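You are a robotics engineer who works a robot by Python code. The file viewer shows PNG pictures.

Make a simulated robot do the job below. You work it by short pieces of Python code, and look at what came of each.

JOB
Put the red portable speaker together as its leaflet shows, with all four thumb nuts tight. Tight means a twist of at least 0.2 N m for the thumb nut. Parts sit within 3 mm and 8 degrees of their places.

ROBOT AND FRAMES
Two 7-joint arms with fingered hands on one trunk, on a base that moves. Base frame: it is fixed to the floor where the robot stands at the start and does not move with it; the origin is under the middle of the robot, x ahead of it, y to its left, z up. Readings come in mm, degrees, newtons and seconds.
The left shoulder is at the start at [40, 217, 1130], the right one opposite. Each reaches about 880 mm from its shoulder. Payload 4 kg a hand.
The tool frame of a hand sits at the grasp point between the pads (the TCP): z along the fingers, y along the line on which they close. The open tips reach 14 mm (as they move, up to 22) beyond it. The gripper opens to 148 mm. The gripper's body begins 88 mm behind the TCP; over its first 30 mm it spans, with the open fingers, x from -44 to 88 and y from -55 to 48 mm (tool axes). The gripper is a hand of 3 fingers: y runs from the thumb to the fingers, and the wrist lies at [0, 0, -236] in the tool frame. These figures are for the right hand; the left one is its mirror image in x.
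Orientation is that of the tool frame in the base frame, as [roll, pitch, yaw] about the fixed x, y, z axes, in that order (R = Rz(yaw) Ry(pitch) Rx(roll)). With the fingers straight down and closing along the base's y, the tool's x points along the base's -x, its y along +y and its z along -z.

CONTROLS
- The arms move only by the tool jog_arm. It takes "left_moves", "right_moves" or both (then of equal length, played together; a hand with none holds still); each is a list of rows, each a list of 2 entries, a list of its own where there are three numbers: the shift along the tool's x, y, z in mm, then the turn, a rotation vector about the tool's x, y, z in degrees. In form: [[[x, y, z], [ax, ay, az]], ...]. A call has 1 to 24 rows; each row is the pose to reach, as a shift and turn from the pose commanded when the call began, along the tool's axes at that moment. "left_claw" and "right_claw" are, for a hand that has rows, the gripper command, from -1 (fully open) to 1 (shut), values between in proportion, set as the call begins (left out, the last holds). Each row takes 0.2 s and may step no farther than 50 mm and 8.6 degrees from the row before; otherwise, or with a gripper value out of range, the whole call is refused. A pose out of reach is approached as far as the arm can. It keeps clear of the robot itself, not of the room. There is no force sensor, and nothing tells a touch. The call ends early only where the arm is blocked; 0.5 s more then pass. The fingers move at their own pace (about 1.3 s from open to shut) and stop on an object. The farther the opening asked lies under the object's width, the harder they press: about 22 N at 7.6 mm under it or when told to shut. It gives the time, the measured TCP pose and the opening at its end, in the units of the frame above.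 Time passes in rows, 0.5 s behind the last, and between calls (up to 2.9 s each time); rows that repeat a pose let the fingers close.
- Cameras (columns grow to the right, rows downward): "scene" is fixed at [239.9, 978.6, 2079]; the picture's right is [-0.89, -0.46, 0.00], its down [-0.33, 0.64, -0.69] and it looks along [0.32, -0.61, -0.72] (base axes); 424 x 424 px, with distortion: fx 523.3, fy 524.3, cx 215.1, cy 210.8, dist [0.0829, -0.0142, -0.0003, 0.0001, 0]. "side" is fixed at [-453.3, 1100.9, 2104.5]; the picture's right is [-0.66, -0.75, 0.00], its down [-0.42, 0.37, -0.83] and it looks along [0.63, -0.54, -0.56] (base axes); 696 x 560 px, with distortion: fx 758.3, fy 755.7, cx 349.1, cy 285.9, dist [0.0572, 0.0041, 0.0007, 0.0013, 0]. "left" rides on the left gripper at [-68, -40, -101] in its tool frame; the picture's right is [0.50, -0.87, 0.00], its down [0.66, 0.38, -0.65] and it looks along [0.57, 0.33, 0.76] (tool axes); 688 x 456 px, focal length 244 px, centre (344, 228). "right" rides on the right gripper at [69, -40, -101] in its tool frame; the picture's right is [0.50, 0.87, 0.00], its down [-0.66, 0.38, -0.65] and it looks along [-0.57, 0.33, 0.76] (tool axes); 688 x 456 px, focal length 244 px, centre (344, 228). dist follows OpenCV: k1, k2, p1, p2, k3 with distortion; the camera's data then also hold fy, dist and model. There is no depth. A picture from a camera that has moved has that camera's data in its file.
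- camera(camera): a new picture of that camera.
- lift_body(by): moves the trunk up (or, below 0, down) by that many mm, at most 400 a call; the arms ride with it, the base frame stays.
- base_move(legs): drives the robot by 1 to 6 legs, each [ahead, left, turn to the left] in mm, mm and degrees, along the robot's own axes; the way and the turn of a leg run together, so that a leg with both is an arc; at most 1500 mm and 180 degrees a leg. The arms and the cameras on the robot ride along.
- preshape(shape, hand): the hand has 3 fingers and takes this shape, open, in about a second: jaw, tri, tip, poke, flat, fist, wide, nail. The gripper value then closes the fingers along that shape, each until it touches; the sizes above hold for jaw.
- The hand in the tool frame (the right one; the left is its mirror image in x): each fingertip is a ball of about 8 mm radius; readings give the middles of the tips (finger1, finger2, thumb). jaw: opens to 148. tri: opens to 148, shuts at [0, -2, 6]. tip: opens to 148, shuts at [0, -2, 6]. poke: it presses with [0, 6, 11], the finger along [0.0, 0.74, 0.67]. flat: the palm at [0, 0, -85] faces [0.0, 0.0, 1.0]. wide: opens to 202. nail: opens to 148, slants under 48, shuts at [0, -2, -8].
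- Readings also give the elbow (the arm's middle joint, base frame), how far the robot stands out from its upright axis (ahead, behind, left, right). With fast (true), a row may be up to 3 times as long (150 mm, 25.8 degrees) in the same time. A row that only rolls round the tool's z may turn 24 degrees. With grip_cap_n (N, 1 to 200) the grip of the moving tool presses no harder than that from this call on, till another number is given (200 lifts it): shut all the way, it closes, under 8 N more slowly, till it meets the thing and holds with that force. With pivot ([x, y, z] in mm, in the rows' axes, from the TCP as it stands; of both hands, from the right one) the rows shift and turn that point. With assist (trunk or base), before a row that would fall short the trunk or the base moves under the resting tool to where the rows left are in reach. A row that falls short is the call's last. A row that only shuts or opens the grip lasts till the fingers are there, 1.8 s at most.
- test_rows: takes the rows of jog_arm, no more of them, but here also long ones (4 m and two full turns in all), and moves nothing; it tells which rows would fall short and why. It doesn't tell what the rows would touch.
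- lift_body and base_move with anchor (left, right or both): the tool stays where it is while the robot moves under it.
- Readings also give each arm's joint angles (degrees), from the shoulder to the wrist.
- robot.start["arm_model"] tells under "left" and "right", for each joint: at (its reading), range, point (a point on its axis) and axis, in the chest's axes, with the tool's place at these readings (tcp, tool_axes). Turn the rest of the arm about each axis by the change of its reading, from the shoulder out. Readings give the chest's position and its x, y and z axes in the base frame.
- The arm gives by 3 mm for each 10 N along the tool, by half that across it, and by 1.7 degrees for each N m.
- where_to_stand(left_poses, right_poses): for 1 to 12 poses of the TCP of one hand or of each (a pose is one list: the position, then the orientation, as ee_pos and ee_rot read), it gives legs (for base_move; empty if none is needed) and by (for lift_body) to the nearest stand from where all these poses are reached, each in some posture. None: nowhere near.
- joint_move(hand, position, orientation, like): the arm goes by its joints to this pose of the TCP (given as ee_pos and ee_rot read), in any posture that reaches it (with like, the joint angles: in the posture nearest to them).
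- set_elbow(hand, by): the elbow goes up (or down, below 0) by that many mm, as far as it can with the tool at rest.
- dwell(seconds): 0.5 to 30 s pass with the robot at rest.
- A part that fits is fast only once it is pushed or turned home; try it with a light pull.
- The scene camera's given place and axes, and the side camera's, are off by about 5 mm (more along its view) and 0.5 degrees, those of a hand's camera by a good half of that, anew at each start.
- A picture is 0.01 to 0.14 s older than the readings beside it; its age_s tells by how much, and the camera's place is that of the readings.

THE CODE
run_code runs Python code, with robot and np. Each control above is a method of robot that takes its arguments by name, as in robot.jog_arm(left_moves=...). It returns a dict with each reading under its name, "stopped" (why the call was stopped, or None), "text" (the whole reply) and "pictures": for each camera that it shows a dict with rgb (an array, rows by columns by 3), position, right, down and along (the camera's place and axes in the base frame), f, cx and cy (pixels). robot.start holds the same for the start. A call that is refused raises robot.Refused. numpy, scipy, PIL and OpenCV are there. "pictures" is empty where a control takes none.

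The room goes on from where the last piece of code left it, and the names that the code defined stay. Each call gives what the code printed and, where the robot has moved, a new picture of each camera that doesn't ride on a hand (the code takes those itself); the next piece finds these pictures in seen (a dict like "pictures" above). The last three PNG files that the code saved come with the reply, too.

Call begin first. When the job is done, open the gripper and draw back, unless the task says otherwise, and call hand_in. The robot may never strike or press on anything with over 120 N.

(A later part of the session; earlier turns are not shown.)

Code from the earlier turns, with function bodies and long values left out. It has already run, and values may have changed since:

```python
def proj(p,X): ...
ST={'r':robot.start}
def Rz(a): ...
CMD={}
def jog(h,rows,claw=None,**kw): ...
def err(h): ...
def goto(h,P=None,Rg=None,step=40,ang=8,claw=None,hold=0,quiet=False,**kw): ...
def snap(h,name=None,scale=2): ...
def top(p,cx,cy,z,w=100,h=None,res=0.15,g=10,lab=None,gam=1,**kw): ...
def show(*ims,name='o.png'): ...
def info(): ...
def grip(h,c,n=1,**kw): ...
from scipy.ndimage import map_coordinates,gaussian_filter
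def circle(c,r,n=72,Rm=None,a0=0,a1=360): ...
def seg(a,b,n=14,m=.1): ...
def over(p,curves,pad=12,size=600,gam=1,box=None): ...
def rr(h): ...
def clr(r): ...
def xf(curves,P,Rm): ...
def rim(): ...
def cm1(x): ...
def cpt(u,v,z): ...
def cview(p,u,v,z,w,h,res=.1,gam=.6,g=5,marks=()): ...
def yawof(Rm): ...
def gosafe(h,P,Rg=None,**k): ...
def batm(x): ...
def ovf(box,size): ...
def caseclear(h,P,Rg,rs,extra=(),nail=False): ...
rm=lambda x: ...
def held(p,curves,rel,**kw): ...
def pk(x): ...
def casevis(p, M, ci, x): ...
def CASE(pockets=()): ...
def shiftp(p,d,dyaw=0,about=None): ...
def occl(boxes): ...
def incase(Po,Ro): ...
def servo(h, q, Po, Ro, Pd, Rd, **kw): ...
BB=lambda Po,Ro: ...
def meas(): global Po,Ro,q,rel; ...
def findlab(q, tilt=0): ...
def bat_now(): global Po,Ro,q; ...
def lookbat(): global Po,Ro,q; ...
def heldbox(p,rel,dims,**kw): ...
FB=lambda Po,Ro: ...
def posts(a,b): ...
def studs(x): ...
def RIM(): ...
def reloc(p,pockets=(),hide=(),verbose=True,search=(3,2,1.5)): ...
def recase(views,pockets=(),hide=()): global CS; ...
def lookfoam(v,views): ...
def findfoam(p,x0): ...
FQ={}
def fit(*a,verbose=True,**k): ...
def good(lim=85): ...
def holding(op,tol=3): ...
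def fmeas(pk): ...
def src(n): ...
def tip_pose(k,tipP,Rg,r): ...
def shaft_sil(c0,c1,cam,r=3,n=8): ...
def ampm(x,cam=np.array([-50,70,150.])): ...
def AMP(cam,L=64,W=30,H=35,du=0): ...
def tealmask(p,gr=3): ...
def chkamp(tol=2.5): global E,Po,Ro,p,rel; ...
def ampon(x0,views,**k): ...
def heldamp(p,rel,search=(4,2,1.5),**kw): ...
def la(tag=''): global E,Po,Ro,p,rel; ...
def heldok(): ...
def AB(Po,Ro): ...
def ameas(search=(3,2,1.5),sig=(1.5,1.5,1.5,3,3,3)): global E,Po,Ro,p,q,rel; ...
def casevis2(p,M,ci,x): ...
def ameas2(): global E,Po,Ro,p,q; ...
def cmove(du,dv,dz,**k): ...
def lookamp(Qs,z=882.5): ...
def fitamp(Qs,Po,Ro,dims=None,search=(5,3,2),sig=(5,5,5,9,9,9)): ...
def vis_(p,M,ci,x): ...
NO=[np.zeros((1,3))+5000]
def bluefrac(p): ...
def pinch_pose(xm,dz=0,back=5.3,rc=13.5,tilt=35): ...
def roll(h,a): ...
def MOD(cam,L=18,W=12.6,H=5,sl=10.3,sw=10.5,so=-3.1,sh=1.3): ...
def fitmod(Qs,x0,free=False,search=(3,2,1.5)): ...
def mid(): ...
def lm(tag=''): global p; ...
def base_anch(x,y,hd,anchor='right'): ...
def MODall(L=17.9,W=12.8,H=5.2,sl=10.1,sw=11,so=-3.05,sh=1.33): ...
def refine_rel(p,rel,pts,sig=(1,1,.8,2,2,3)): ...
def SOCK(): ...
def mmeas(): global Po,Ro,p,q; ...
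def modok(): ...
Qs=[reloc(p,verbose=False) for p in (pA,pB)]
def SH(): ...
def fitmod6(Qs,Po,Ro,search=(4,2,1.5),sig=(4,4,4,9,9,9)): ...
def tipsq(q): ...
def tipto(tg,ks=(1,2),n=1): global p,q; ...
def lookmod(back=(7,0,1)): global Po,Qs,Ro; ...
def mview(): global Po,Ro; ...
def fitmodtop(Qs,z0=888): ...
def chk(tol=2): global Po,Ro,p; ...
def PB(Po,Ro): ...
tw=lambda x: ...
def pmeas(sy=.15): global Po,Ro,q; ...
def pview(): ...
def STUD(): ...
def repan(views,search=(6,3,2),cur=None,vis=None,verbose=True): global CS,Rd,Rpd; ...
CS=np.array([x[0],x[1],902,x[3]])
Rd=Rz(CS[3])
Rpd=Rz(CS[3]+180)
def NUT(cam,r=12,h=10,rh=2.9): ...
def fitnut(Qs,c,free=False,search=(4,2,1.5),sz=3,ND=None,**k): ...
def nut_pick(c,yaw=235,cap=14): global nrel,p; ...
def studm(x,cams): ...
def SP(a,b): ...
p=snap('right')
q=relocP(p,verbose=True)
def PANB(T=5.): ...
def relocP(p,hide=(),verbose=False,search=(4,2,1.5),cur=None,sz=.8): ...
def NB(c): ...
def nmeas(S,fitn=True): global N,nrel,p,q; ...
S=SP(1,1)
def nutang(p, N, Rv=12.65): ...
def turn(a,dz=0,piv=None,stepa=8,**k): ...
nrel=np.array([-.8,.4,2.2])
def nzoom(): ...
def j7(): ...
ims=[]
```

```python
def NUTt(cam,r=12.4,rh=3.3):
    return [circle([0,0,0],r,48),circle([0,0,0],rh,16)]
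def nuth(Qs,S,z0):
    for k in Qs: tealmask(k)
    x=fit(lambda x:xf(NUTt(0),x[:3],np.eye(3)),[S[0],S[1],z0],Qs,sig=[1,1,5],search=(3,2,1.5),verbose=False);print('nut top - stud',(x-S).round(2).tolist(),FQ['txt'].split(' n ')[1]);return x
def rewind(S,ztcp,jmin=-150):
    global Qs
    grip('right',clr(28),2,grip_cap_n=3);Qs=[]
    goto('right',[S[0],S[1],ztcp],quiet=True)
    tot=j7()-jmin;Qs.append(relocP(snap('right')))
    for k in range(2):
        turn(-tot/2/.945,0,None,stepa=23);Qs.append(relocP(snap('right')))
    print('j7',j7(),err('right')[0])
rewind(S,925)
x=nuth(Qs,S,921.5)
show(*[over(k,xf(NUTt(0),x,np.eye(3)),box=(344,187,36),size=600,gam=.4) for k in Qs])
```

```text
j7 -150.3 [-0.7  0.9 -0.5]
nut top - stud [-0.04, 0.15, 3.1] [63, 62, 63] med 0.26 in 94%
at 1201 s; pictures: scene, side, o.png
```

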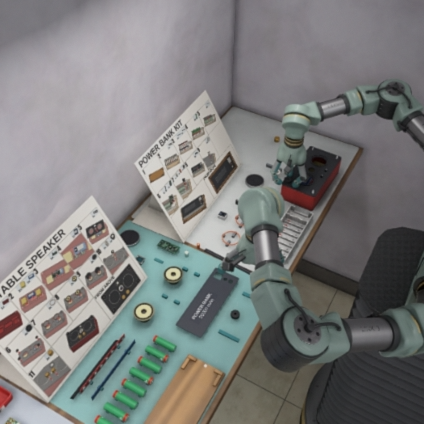

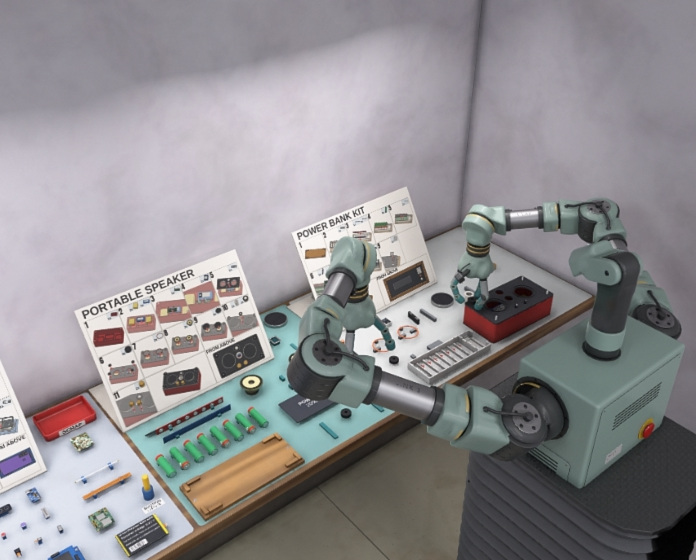

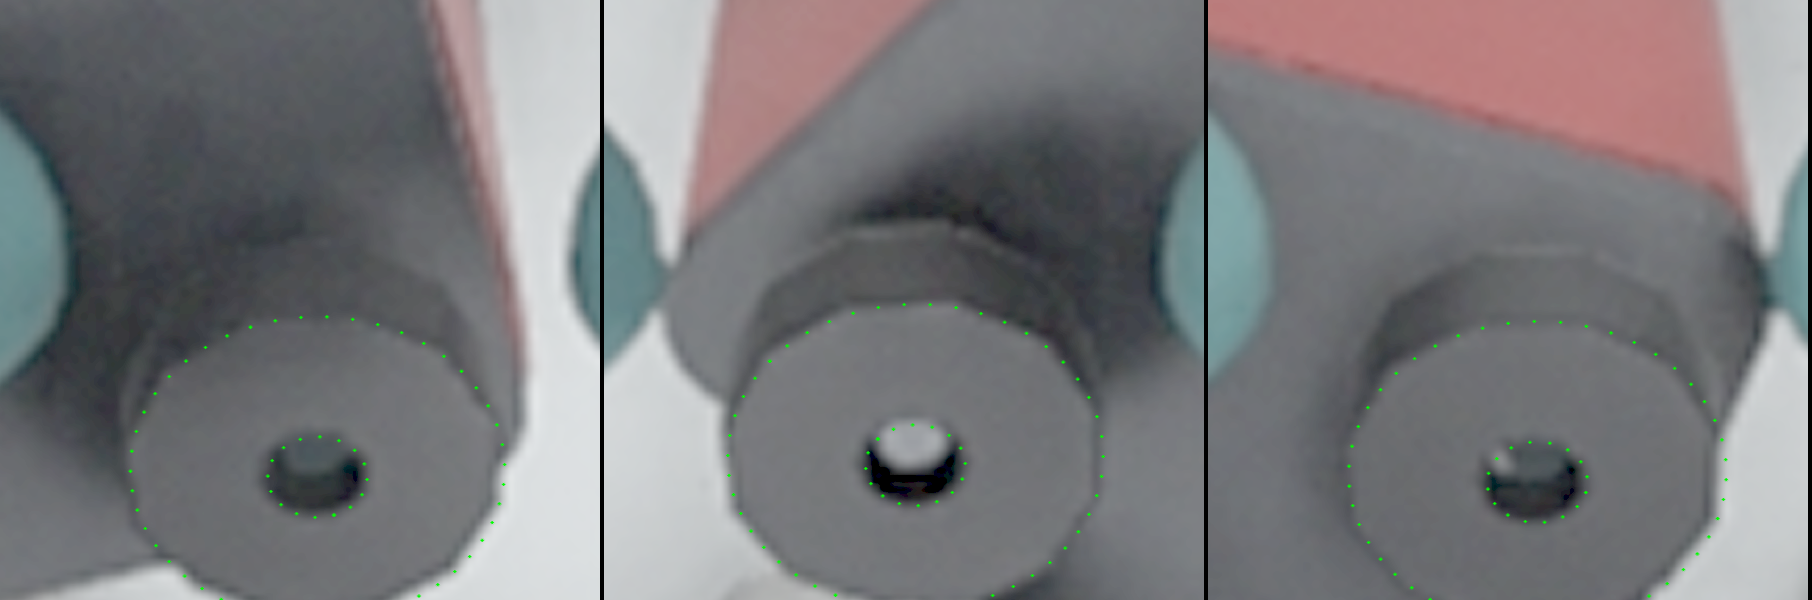

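```python
def stroke(S,ztop,cap=3,dz=1.5,press=.7,stepdeg=45,jmax=160):
    global p,q
    goto('right',[S[0],S[1],ztop+3.2],quiet=True)
    p=snap('right');q=relocP(p);d=np.array([S[0],S[1],ztop+3.2])-q['T'][0]
    if np.linalg.norm(d)>1: goto('right',CMD['right'][0]+d*.7,quiet=True)
    grip('right',1,3,grip_cap_n=cap);goto('right',CMD['right'][0]+[0,0,-press],quiet=True);p=snap('right');ims=[nzoom()];print(rr('right')[0])
    while j7()<jmax-stepdeg*.95:
        turn(stepdeg,dz*stepdeg/315,None,stepa=15);p=snap('right');q=relocP(p,[NB(np.array([S[0],S[1],ztop]))]);ims.append(nzoom())
        print('j7',j7(),'case',q['case'],FQ['in'],'err',err('right')[0],rr('right')[0])
        if abs(q['case'][3]-CS[3])>2 or np.linalg.norm(q['case'][:2]-CS[:2])>4: print('case turns');break
    return ims
def showm(ims,name='o.png',n=5):
    rows=[ims[i:i+n] for i in range(0,len(ims),n)];h=max(i.shape[0] for i in ims);w=max(i.shape[1] for i in ims)
    out=np.zeros((h*len(rows),w*n,3),np.uint8)
    for a,r in enumerate(rows):
        for b,i in enumerate(r): out[a*h:a*h+i.shape[0],b*w:b*w+i.shape[1]]=i
    show(out,name=name)
ims=stroke(S,x[2]);showm(ims,'a.png',4)
rewind(S,925.5);x=nuth(Qs,S,x[2]-.7)
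```

```text
[18.8 19.7 18. ]
j7 -105.8 case [ 555.2 -342.4  907.9   -3.6] 86.0 err [0.5 0.2 1.5] [19.5 18.9 18. ]
j7 -62.6 case [ 554.6 -341.8  907.6   -3.6] 96.0 err [ 0.9 -0.2  1.3] [18.6 20.3 18. ]
j7 -18.6 case [ 554.6 -342.1  907.4   -3.4] 96.0 err [ 0.5 -0.   1.3] [19.8 18.6 19.1]
j7 24.4 case [ 555.  -342.1  907.7   -3.6] 98.0 err [ 0.6 -0.3  1.6] [19.8 17.9 19.1]
j7 67.1 case [ 555.3 -342.5  907.1   -3.3] 94.0 err [ 0.7 -1.1  0.9] [18.3 19.4 19.1]
j7 108.2 case [ 554.8 -342.3  907.1   -3.3] 99.0 err [ 0.7 -0.9  1.1] [19.6 19.4 19.1]
j7 148.4 case [ 554.8 -341.7  907.6   -3.3] 95.0 err [ 0.9 -1.4  1.2] [19.6 18.1 19.1]
j7 -151.2 [ 0.5  0.  -1.3]
nut top - stud [0.03, 0.15, 2.17] [59, 63, 63] med 0.28 in 92%
at 1217 s; pictures: scene, side, a.png
```

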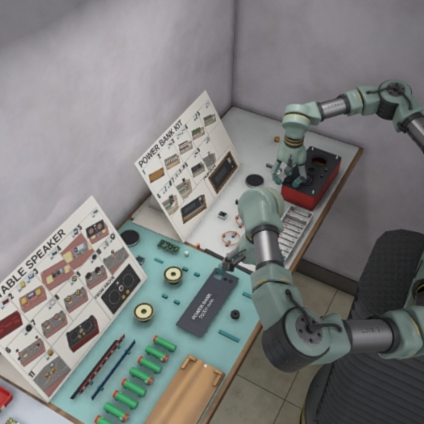

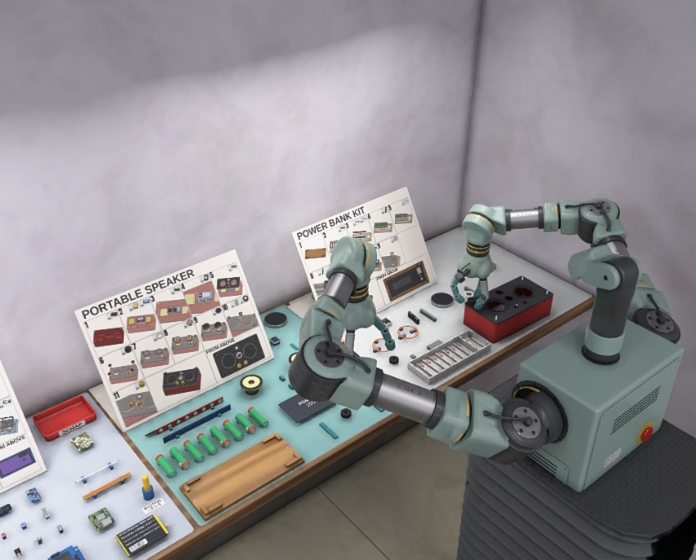

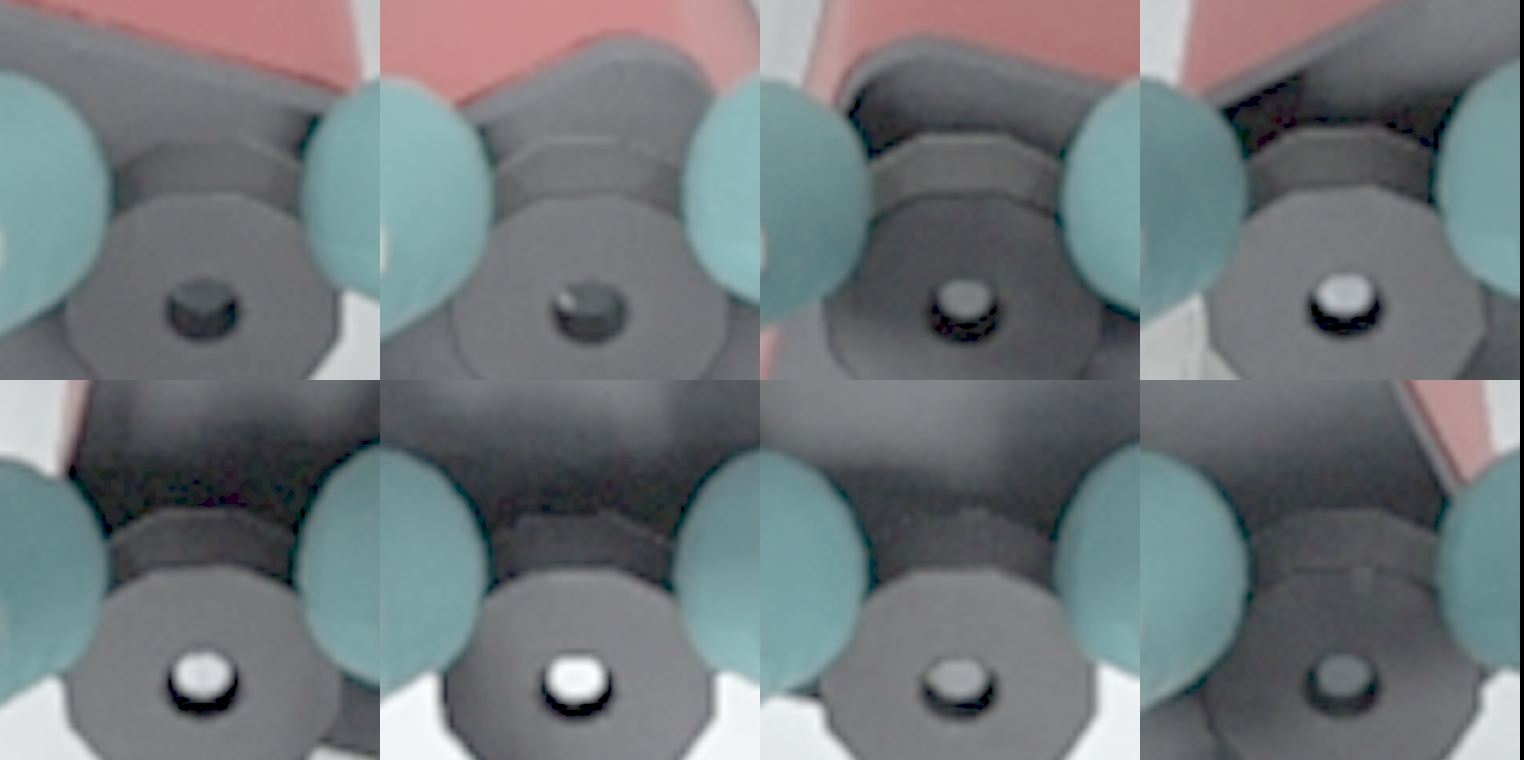

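```python
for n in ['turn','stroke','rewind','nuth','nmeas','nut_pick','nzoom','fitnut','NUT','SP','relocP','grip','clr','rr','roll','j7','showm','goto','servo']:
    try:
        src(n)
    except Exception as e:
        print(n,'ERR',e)
info()
print(S,x)
```

```text
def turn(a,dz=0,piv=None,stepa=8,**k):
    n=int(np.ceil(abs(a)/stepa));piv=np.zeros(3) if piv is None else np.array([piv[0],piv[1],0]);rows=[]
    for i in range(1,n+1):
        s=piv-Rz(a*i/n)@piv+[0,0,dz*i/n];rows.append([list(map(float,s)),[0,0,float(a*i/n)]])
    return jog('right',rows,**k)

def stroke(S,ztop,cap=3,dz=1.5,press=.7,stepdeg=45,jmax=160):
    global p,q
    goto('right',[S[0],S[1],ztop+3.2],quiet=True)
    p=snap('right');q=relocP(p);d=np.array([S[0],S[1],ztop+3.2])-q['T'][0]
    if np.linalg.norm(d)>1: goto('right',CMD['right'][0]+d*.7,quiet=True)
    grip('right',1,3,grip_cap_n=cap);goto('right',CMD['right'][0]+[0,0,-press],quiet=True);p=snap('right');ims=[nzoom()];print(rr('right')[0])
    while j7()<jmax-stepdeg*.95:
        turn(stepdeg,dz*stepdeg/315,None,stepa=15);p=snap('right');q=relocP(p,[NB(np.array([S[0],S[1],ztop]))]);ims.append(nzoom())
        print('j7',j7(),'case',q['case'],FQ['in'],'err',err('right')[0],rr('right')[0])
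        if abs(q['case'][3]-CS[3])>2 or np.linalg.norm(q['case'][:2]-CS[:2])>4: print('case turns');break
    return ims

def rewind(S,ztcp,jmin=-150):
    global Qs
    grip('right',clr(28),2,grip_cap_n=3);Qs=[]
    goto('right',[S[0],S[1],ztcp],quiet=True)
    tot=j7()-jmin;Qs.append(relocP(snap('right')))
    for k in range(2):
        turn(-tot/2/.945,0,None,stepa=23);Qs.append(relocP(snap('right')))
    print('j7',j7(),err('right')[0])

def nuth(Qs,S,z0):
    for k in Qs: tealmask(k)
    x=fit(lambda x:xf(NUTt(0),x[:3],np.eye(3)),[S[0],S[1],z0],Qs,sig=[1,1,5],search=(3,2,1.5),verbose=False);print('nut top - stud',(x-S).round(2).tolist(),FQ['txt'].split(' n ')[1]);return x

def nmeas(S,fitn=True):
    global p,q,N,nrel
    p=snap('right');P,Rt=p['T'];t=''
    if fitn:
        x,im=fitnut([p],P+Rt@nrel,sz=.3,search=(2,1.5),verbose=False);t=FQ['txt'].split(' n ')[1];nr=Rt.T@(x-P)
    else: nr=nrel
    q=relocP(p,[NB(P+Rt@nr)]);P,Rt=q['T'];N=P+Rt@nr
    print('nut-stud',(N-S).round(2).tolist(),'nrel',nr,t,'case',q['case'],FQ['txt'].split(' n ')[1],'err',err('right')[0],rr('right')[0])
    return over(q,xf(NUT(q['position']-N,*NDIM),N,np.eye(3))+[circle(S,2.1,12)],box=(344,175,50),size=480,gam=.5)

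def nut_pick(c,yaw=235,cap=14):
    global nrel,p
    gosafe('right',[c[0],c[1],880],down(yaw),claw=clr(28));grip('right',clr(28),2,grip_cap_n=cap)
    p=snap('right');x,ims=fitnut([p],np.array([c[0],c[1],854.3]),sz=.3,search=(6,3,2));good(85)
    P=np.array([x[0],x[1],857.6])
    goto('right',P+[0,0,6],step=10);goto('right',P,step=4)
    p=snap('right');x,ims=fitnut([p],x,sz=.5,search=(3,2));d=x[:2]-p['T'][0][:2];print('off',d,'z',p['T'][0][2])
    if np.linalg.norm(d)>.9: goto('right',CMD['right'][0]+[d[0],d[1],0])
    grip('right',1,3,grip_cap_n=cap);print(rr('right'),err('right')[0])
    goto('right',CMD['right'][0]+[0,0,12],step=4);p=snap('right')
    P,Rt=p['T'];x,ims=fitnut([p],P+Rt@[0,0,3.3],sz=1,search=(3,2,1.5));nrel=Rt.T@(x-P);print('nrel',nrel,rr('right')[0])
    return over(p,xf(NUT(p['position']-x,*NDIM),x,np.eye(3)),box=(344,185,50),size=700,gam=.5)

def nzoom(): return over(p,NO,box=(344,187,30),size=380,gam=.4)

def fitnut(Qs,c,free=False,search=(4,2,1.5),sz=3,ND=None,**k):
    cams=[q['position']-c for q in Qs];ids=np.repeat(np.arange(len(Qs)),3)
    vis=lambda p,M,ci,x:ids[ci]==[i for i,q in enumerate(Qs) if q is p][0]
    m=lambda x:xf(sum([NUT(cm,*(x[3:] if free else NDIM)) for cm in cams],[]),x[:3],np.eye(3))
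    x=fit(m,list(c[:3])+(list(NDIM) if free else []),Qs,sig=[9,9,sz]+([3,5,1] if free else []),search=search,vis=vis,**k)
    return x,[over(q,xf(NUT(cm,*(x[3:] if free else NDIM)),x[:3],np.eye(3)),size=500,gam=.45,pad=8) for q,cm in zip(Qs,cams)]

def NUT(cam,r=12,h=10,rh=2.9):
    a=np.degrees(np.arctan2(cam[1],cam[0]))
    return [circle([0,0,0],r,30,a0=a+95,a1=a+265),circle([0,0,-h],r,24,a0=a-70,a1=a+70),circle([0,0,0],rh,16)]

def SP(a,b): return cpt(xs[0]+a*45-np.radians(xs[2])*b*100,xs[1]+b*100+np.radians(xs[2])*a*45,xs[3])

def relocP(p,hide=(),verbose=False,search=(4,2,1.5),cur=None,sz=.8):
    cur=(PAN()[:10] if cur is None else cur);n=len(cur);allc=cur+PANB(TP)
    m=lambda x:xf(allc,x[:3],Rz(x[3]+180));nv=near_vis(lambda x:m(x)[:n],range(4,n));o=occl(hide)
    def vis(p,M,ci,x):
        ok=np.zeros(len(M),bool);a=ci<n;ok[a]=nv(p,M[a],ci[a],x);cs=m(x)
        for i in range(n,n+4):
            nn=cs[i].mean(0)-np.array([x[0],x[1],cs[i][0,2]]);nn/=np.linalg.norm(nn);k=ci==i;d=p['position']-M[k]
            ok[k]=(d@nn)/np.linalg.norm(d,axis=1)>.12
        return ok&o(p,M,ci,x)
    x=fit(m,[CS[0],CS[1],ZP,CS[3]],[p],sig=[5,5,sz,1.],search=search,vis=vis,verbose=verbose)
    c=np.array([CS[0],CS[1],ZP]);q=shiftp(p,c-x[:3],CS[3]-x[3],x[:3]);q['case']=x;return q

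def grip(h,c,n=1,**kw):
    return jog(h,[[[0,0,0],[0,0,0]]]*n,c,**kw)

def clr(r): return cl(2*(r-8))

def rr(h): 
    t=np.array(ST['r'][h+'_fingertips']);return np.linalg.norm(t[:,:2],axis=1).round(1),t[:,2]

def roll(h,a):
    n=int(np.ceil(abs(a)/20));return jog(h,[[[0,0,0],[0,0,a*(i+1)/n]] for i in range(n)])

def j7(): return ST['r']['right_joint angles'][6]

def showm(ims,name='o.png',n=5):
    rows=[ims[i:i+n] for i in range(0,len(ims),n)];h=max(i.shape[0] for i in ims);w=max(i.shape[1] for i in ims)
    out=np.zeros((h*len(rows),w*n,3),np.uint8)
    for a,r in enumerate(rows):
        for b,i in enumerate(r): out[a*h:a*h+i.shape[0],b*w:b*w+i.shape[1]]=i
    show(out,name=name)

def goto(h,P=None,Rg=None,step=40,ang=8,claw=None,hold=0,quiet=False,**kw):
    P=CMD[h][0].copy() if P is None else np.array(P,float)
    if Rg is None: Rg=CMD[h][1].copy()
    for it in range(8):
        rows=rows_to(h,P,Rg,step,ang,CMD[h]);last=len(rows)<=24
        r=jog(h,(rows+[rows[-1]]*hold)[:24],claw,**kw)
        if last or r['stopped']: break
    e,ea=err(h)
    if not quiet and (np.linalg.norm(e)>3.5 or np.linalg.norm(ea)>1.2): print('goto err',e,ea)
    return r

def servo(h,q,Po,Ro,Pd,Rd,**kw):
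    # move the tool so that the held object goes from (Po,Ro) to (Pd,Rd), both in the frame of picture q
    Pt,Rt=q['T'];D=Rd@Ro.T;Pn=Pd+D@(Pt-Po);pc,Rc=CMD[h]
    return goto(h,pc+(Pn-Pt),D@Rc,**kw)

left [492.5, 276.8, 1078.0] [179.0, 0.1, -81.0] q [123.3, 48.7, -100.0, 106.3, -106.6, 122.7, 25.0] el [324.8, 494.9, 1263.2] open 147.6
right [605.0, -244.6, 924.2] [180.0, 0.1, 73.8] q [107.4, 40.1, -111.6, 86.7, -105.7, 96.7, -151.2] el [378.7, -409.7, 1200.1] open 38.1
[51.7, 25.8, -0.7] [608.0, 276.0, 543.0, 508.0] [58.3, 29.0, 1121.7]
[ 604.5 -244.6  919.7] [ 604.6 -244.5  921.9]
at 1217 s; pictures: none, as the robot has not moved
```

```python
ims=stroke(S,x[2]); showm(ims,'a.png',4); rewind(S,924.5); x=nuth(Qs,S,x[2]-.8)
```

```text
[19.9 20.2 19.1]
j7 -107.2 case [ 554.3 -342.1  907.1   -3.5] 90.0 err [-2.1  0.4 -0.3] [19.9 18.8 19.1]
j7 -63.7 case [ 554.2 -341.8  907.4   -3.6] 98.0 err [-1.9  0.1 -0.1] [19.2 18.3 19.1]
j7 -19.8 case [ 554.1 -342.   907.    -3.3] 93.0 err [-2.   0.3 -0.1] [18.6 19.  19.1]
j7 23.4 case [ 554.1 -342.3  907.2   -3.4] 96.0 err [-1.9  0.2 -0.1] [18.6 19.  19.1]
j7 65.9 case [ 554.7 -341.5  906.8   -3.2] 100.0 err [0.3 1.6 0.1] [19.3 19.  19.4]
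j7 107.9 case [ 554.5 -341.9  907.1   -3.2] 97.0 err [ 0.1  2.  -0.1] [17.7 19.  19.4]
j7 147.7 case [ 555.  -341.6  906.8   -3.4] 92.0 err [-0.1  1.6  0.2] [18.9 18.6 17.3]
j7 -151.2 [-0.  -0.3  1.4]
nut top - stud [0.01, 0.12, 1.29] [56, 61, 56] med 0.33 in 90%
at 1233 s; pictures: scene, side, a.png
```

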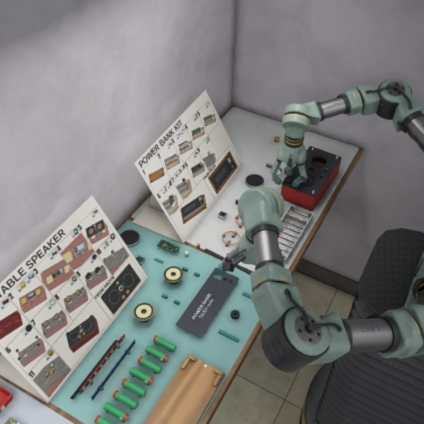

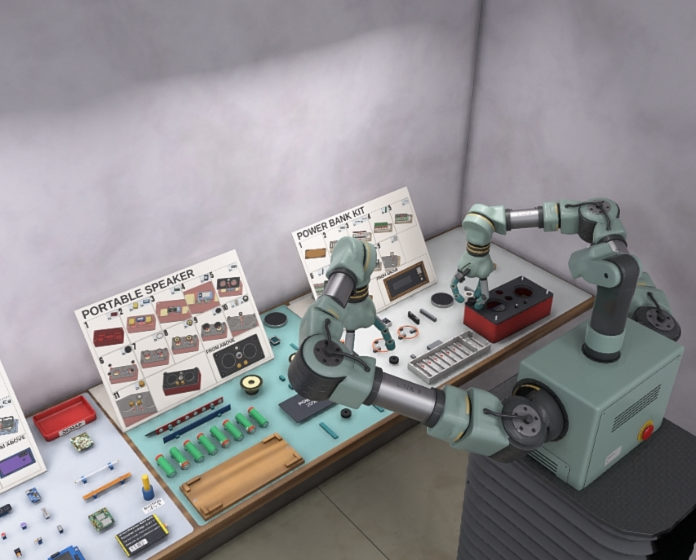

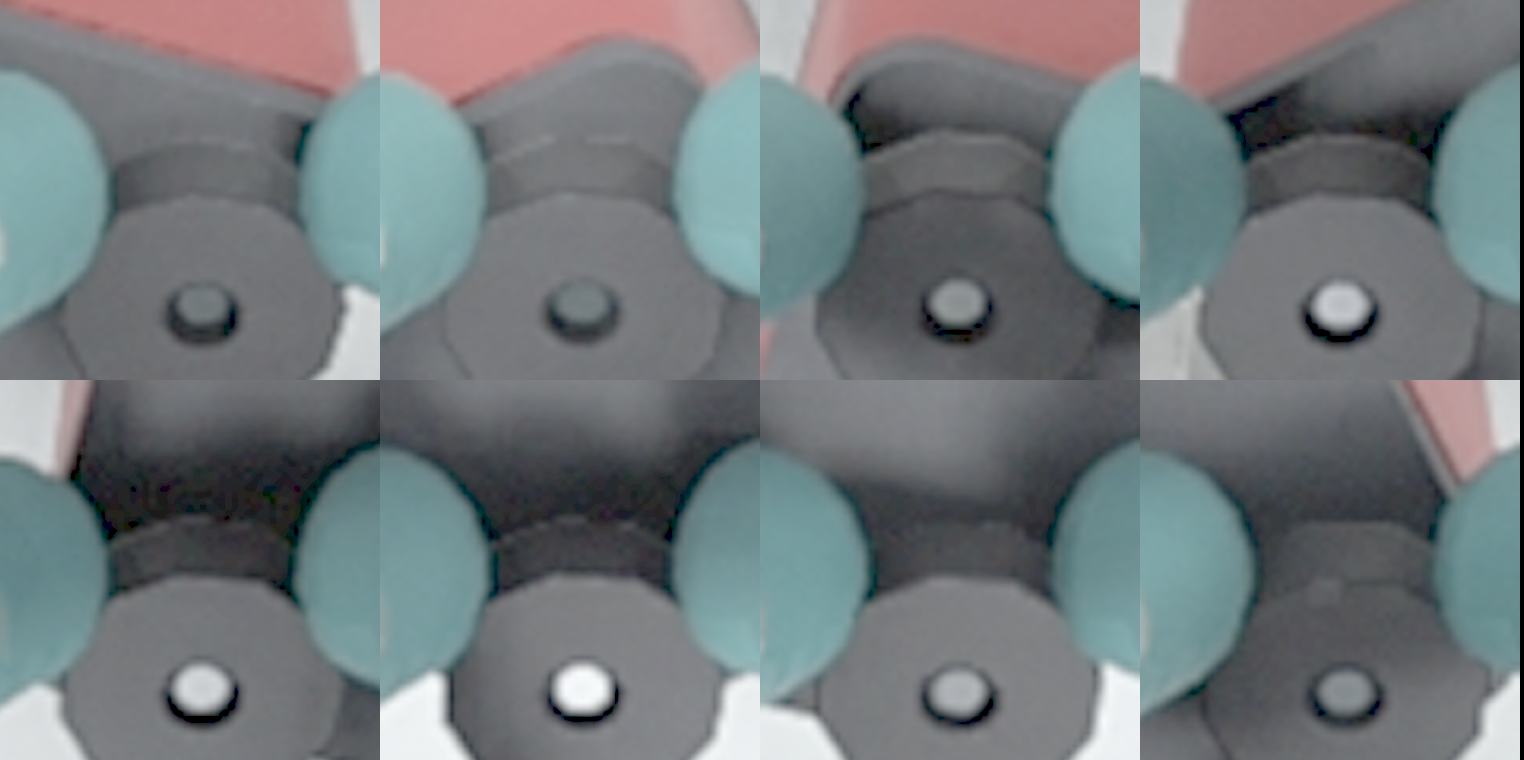

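```python
ims=stroke(S,x[2],dz=1.0,press=.3); showm(ims,'a.png',4); rewind(S,924.5); x=nuth(Qs,S,x[2]-.8)
```

```text
[18.4 19.8 20. ]
j7 -106.8 case [ 553.9 -342.2  907.6   -3.4] 90.0 err [-0.3 -0.6  1.5] [18.4 20.2 19.5]
j7 -63.1 case [ 554.6 -341.4  907.4   -3.6] 98.0 err [ 0.6 -1.3  0.5] [18.4 20.2 19.5]
j7 -19.1 case [ 554.6 -341.8  906.8   -3.3] 98.0 err [-0.4 -1.7 -0.3] [18.4 20.2 19.5]
j7 24.0 case [ 555.1 -341.8  907.1   -3.5] 93.0 err [-0.9 -1.2 -0.2] [17.9 19.7 19.2]
j7 66.4 case [ 554.8 -341.7  906.9   -3.3] 97.0 err [-0.4 -0.9  0.6] [18.1 18.5 20. ]
j7 108.5 case [ 554.9 -341.8  906.8   -3.8] 97.0 err [-0.2 -0.8  0.8] [17.4 20.7 20. ]
j7 148.1 case [ 554.7 -342.3  907.2   -4.2] 94.0 err [0.5 0.6 0.4] [17.4 20.5 18.4]
j7 -151.1 [-0.1 -0.6 -0.4]
nut top - stud [0.32, -0.05, 0.79] [52, 58, 60] med 0.30 in 86%
at 1250 s; pictures: scene, side, a.png
```

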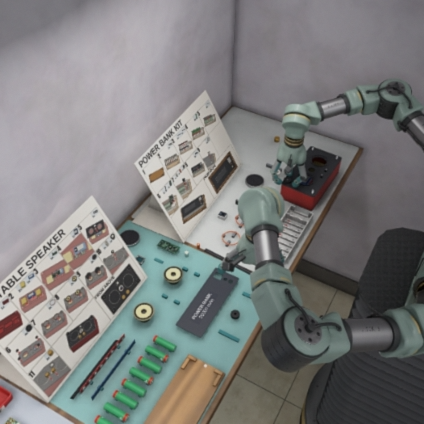

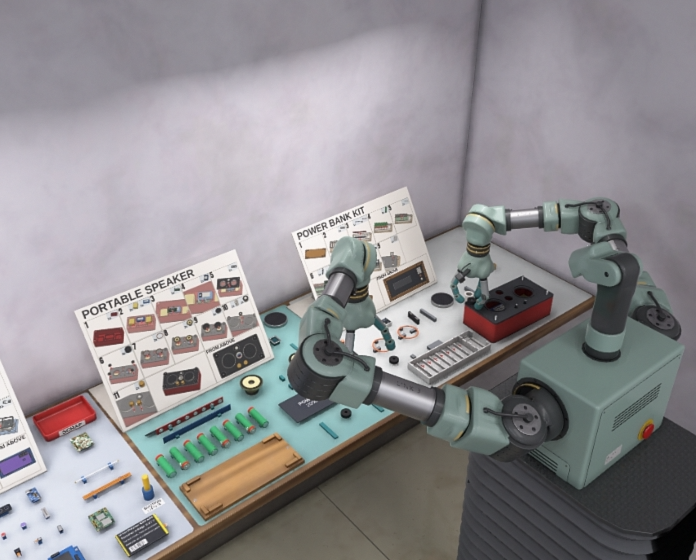

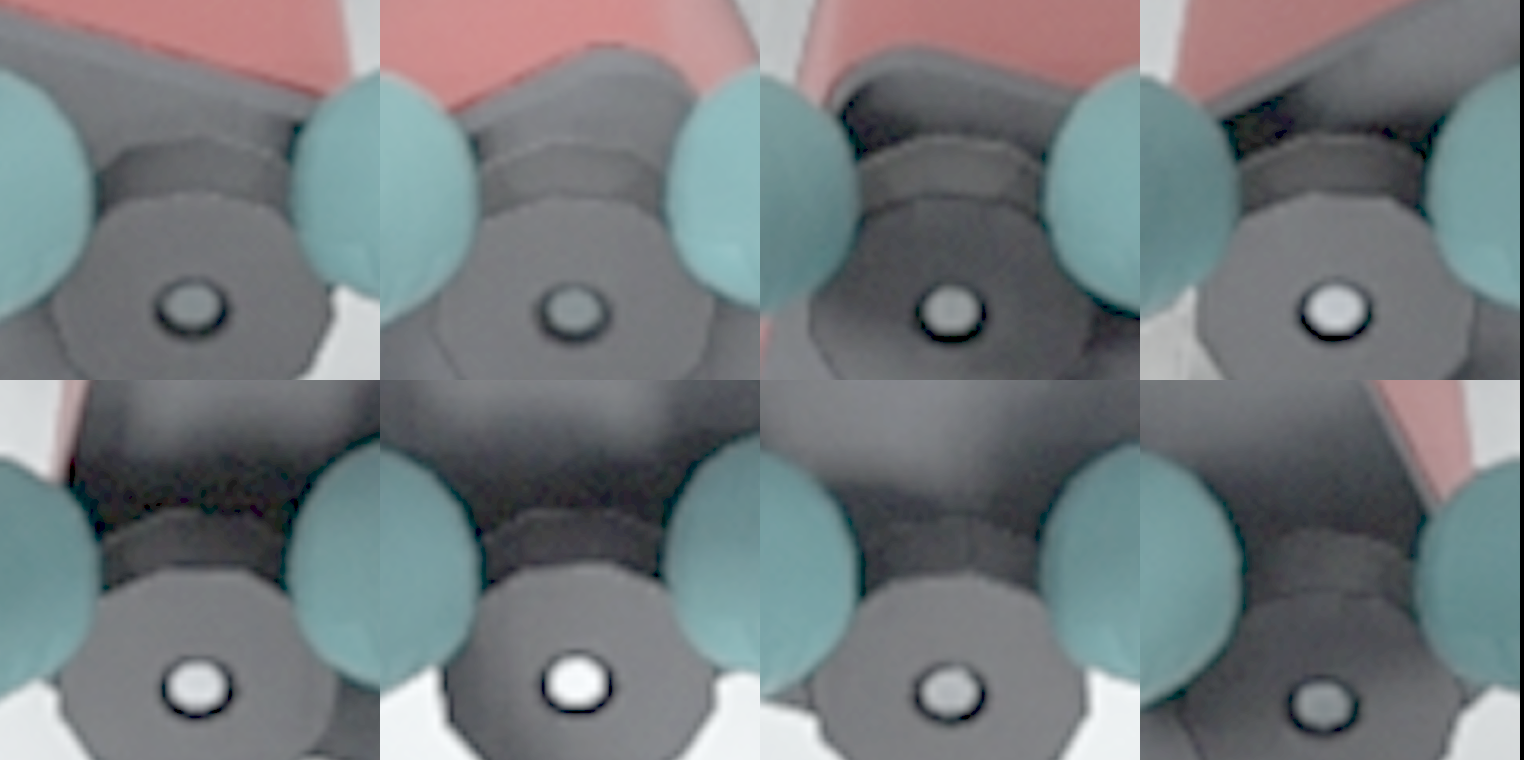

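```python
from scipy.ndimage import map_coordinates, gaussian_filter
def nang(q,N,full=False):
    # phase (deg, mod 30, ccw positive, in the frame of q) of the nut's 12-gon corners
    tealmask(q);g=q['rgb'].astype(float).mean(2);g=gaussian_filter(np.sqrt(g),.5);m=q['mask']
    cam=q['position']-N;a=np.degrees(np.arctan2(cam[1],cam[0]));rows=[]
    rs=np.arange(10.6,14.2,.1)
    for kind,th,z in [(0,np.arange(a+80,a+280,2.),0),(1,np.arange(a-78,a+78,2.),0),(2,np.arange(a-65,a+65,2.),-8.6)]:
        for t in np.radians(th):
            X=N+np.c_[rs*np.cos(t),rs*np.sin(t),0*rs+z];uv=proj(q,X)
            if m[np.clip(uv[8:-8,1].round().astype(int),0,455),np.clip(uv[8:-8,0].round().astype(int),0,687)].any(): continue
            v=map_coordinates(g,[uv[:,1],uv[:,0]],order=3,prefilter=False);d=np.abs(np.gradient(v));i=d.argmax()
            if i<3 or i>len(rs)-4: continue
            w=np.clip(d-.7*d[i],0,None)*(np.abs(np.arange(len(d))-i)<9);rows.append([kind,t,(w@rs)/w.sum(),d[i]])
    A=np.array(rows);k,t,r,w=A.T;w=np.minimum(w/.03,1.)
    B=[]
    for j in range(3):
        s=(k==j)*1.;B+=[s,s*np.cos(t),s*np.sin(t)]
    B=np.array(B+[np.cos(12*t),np.sin(12*t)]).T;ww=w.copy()
    for it in range(6):
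        c=np.linalg.lstsq(B*ww[:,None],r*ww,rcond=1e-4)[0];e=r-B@c;ww=w/np.sqrt(1+(e/.12)**2)
    ph=np.degrees(np.arctan2(c[-1],c[-2]))/12%30;amp=np.hypot(c[-1],c[-2])
    return round(ph,1),round(amp,3),len(r),round(float(np.median(np.abs(e))),3)
for k in Qs: print(nang(k,x))
show(*[top(k,x[0],x[1],x[2],40,res=.08,g=50,gam=.45) for k in Qs],name='a.png')
```

```text
(np.float64(2.9), np.float64(0.158), 232, 0.099)
(np.float64(2.9), np.float64(0.147), 233, 0.065)
(np.float64(2.9), np.float64(0.174), 233, 0.071)
at 1250 s; pictures: a.png
```

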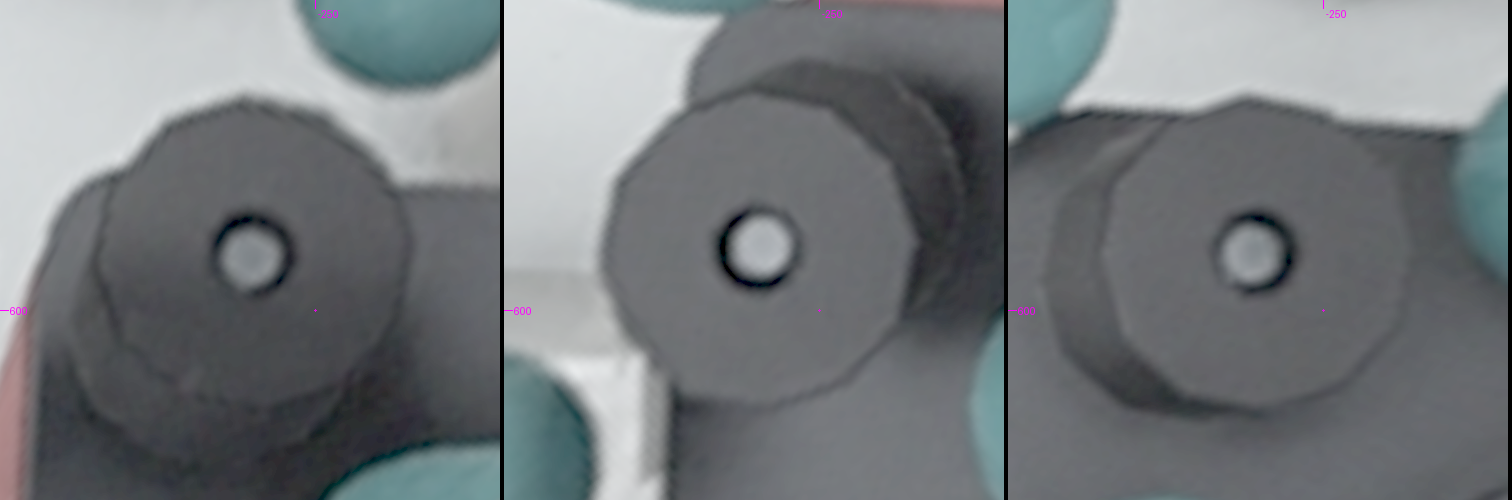

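```python
def setcase(c):
    global CS,Rd,Rpd
    CS=np.array([c[0],c[1],CS[2],c[3]]);Rd=Rz(CS[3]);Rpd=Rz(CS[3]+180)
print(type(CS),np.round(Rpd-Rz(CS[3]+180),4).max())
setcase(np.mean([k['case'] for k in Qs],0));S=SP(1,1);print(CS,S)
LOG=[]
def tstate(S,zt,tag=''):
    global p,q
    p=snap('right');N=np.array([S[0],S[1],zt]);q=relocP(p,[NB(N)]);a=nang(q,N);e=err('right')
    hy=yawof(q['T'][1]) 
    print(tag,'j7',j7(),'hand %.1f'%hy,'nut %.1f'%((a[0]-CS[3])%30),'rel %.1f'%((a[0]-hy)%30),'amp',a[1],'case',q['case'].round(1).tolist(),int(FQ['in']),'err',e[0],e[1],rr('right')[0])
    LOG.append((tag,hy,a[0]-CS[3],q['case'].copy(),e));return nzoom()
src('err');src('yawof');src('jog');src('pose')
zt=S[2]+.7
goto('right',[S[0],S[1],zt+3.2],quiet=True);im=tstate(S,zt,'open');print(q['T'][0]-S)
```

```text
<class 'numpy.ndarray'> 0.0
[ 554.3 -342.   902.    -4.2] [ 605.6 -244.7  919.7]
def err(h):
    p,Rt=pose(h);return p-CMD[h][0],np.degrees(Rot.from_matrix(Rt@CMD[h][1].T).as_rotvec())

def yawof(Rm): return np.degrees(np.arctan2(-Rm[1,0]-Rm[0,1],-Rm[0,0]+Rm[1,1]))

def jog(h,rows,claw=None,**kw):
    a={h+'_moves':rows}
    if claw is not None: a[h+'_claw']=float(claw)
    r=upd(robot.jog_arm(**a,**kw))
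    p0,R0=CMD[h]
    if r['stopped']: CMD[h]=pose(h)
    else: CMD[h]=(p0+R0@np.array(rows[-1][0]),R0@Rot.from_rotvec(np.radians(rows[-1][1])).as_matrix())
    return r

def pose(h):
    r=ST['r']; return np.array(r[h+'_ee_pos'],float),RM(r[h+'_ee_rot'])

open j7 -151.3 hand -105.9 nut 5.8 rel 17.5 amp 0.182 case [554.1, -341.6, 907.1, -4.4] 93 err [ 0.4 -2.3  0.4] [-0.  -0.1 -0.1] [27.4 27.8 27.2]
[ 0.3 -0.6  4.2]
at 1251 s; pictures: scene, side
```

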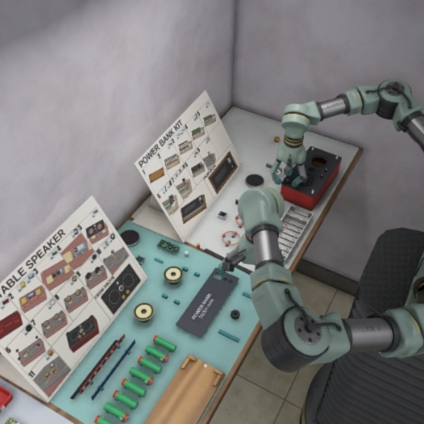

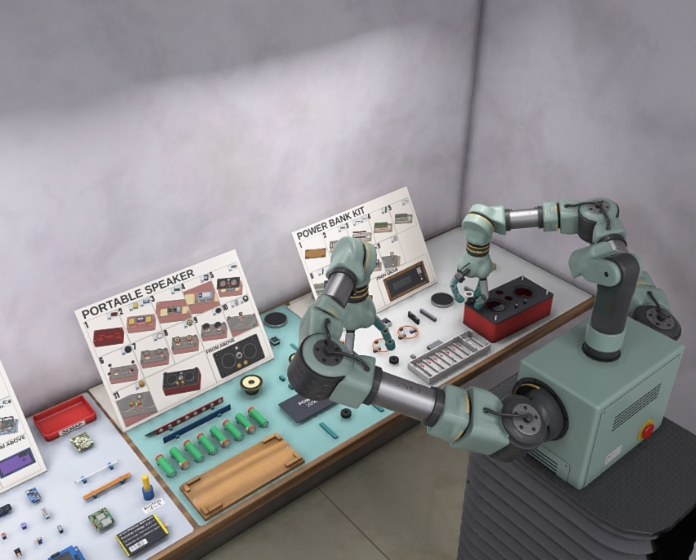

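```python
grip('right',1,3,grip_cap_n=10);ims=[tstate(S,zt,'grip')]
for i in range(8):
    turn(3);ims.append(tstate(S,zt,'t%d'%(3*i+3)))
    if abs(q['case'][3]-CS[3])>1.2: print('case turns');break
showm(ims,'a.png',5)
```

```text
grip j7 -151.3 hand -105.9 nut 6.3 rel 18.0 amp 0.204 case [554.1, -341.7, 907.0, -4.4] 94 err [ 0.2 -2.3 -0. ] [-0.  -0.1 -0.1] [18.2 17.6 18.4]
t3 j7 -148.7 hand -108.6 nut 6.9 rel 21.3 amp 0.174 case [554.4, -341.7, 907.2, -4.3] 92 err [ 0.1 -2.3  0.2] [-0.1  0.1  0.3] [18.2 18.4 18.4]
t6 j7 -145.8 hand -111.6 nut 5.4 rel 22.8 amp 0.201 case [554.3, -341.9, 907.2, -4.3] 89 err [-0.1 -2.3  0.1] [-0.   0.2  0.3] [18.2 18.4 18.4]
t9 j7 -143.1 hand -114.2 nut 2.6 rel 22.6 amp 0.173 case [554.0, -341.7, 907.4, -4.5] 89 err [-0.1 -2.2  0.1] [0.  0.3 0.5] [18.2 18.4 18.4]
t12 j7 -140.5 hand -117.1 nut 29.5 rel 22.4 amp 0.119 case [554.3, -341.0, 907.5, -4.6] 89 err [0.2 0.2 0.6] [-0.   0.4  0.5] [18.2 18.4 18.4]
t15 j7 -137.4 hand -120.3 nut 27.3 rel 23.4 amp 0.132 case [554.4, -340.7, 907.7, -4.4] 91 err [0.2 0.2 0.6] [0.2 0.3 0.4] [18.2 18.4 18.4]
t18 j7 -134.7 hand -123.2 nut 21.4 rel 20.4 amp 0.121 case [554.3, -341.3, 907.3, -4.4] 89 err [0.2 0.3 0.6] [0.1 0.4 0.5] [18.2 18.4 18.4]
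t21 j7 -131.0 hand -126.6 nut 20.0 rel 22.4 amp 0.107 case [554.2, -341.0, 907.6, -4.5] 88 err [0.5 0.5 0.6] [-0.2  0.1  0.1] [18.2 18.4 18.4]
t24 j7 -128.3 hand -129.4 nut 20.0 rel 25.2 amp 0.204 case [554.3, -341.1, 907.3, -4.5] 92 err [0.4 0.4 0.6] [0.1 0.  0.3] [18.2 18.4 18.4]
at 1258 s; pictures: scene, side, a.png
```

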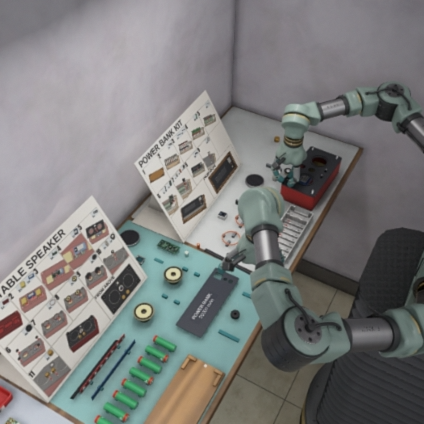

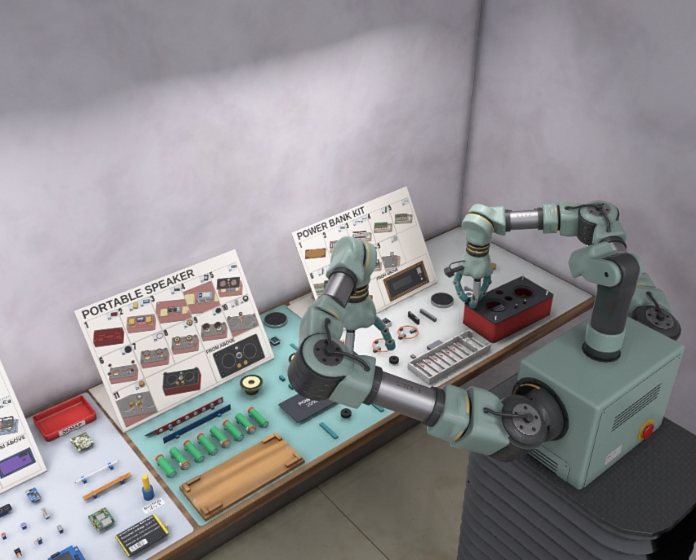

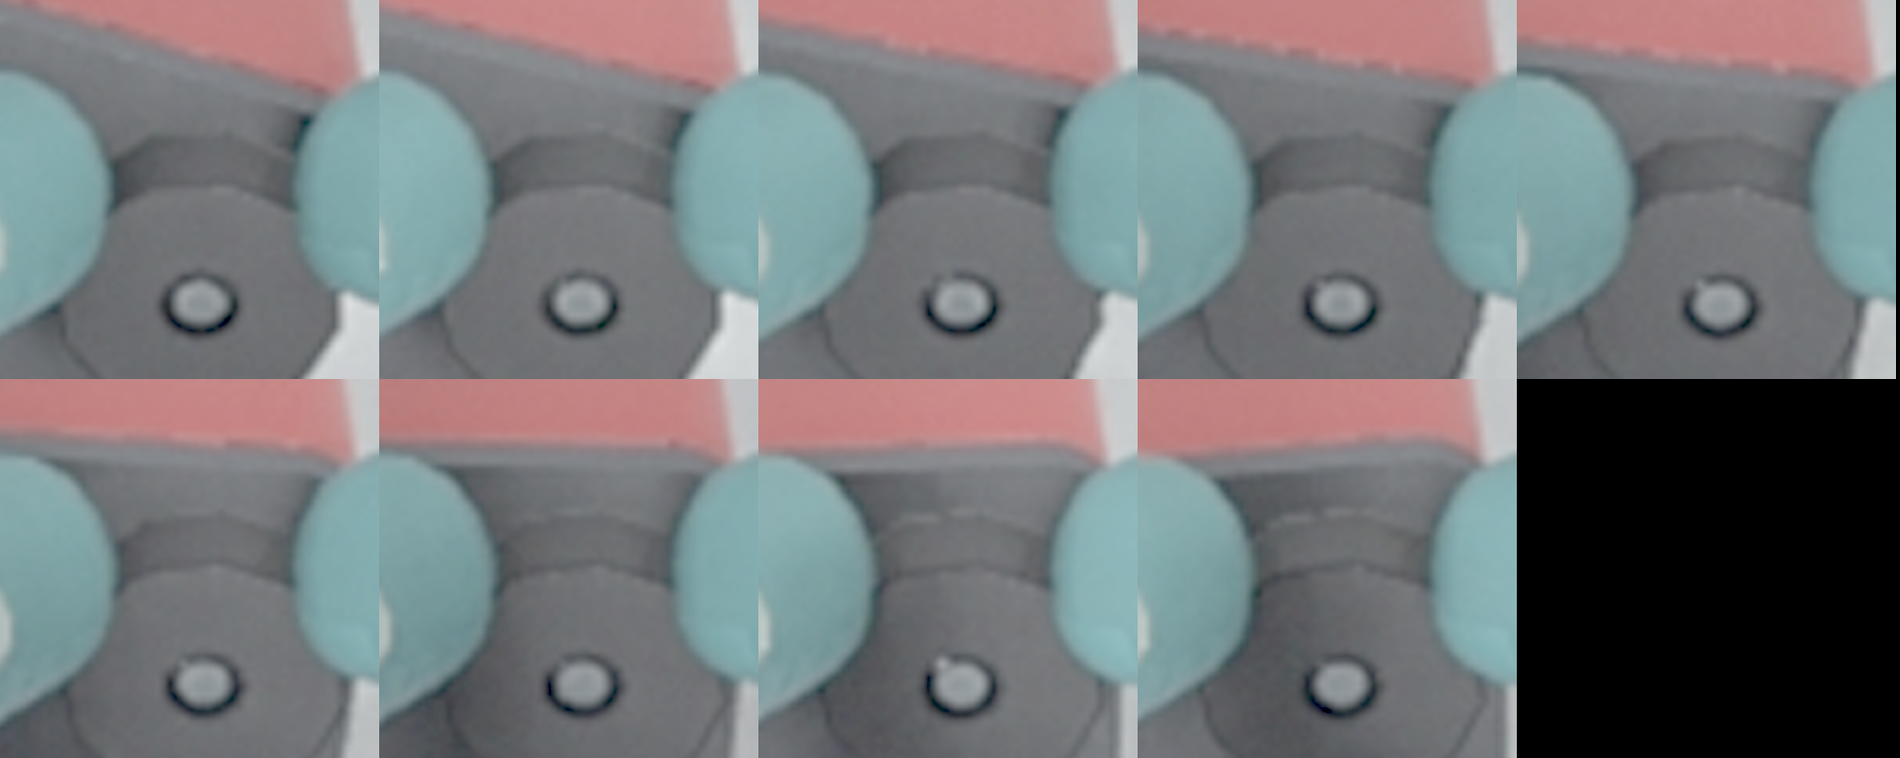

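```python
ims=[]
for i in range(10):
    turn(4);ims.append(tstate(S,zt,'t%d'%(24+4*i+4)))
    if abs(q['case'][3]-CS[3])>1.2: print('case turns');break
showm(ims,'a.png',5)
```

```text
t28 j7 -124.6 hand -133.4 nut 13.1 rel 22.3 amp 0.182 case [554.4, -340.4, 907.4, -4.3] 94 err [0.4 0.4 0.6] [-0.1  0.2  0.5] [18.2 18.4 18.4]
t32 j7 -120.7 hand -137.3 nut 8.2 rel 21.3 amp 0.034 case [554.7, -340.5, 907.8, -4.5] 100 err [0.4 0.4 0.6] [0.1 0.1 0.4] [18.2 18.  18.4]
t36 j7 -117.1 hand -141.1 nut 9.4 rel 26.3 amp 0.133 case [554.4, -340.3, 907.4, -4.4] 95 err [0.4 0.4 0.6] [0.  0.4 0.7] [18.2 18.  18.4]
t40 j7 -112.9 hand -145.3 nut 2.9 rel 24.0 amp 0.181 case [554.3, -340.3, 907.3, -4.4] 90 err [-0.1  0.4  0.6] [0.2 0.4 0.5] [18.2 18.  18.4]
t44 j7 -108.2 hand -149.4 nut 29.7 rel 24.9 amp 0.182 case [554.0, -340.3, 907.3, -4.6] 94 err [-0.   0.5  0.6] [-0.1  0.1  0.2] [18.2 17.9 18.4]
t48 j7 -104.3 hand -153.5 nut 26.2 rel 25.5 amp 0.142 case [554.3, -340.8, 906.8, -4.4] 93 err [-0.   0.6  0.6] [ 0.2 -0.1  0.2] [18.2 17.9 18.4]
t52 j7 -100.9 hand -157.1 nut 22.6 rel 25.5 amp 0.145 case [553.8, -340.2, 907.3, -4.6] 90 err [0.1 0.7 0.6] [ 0.1 -0.1  0.6] [18.2 17.9 18.4]
t56 j7 -97.0 hand -161.0 nut 21.6 rel 28.4 amp 0.132 case [554.3, -340.9, 907.4, -4.6] 90 err [0.4 0.2 0.8] [0.2 0.2 0.6] [18.2 18.5 18.4]
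t60 j7 -93.2 hand -165.2 nut 19.5 rel 0.5 amp 0.139 case [554.2, -340.5, 907.5, -4.6] 89 err [ 0.6 -0.1  0.9] [0.1 0.1 0.3] [18.2 18.5 18.4]
t64 j7 -89.2 hand -169.0 nut 19.5 rel 4.3 amp 0.139 case [555.0, -340.6, 907.4, -4.7] 90 err [ 0.3 -0.   0.9] [0.2 0.2 0.5] [19.7 17.4 18.4]
at 1265 s; pictures: scene, side, a.png
```

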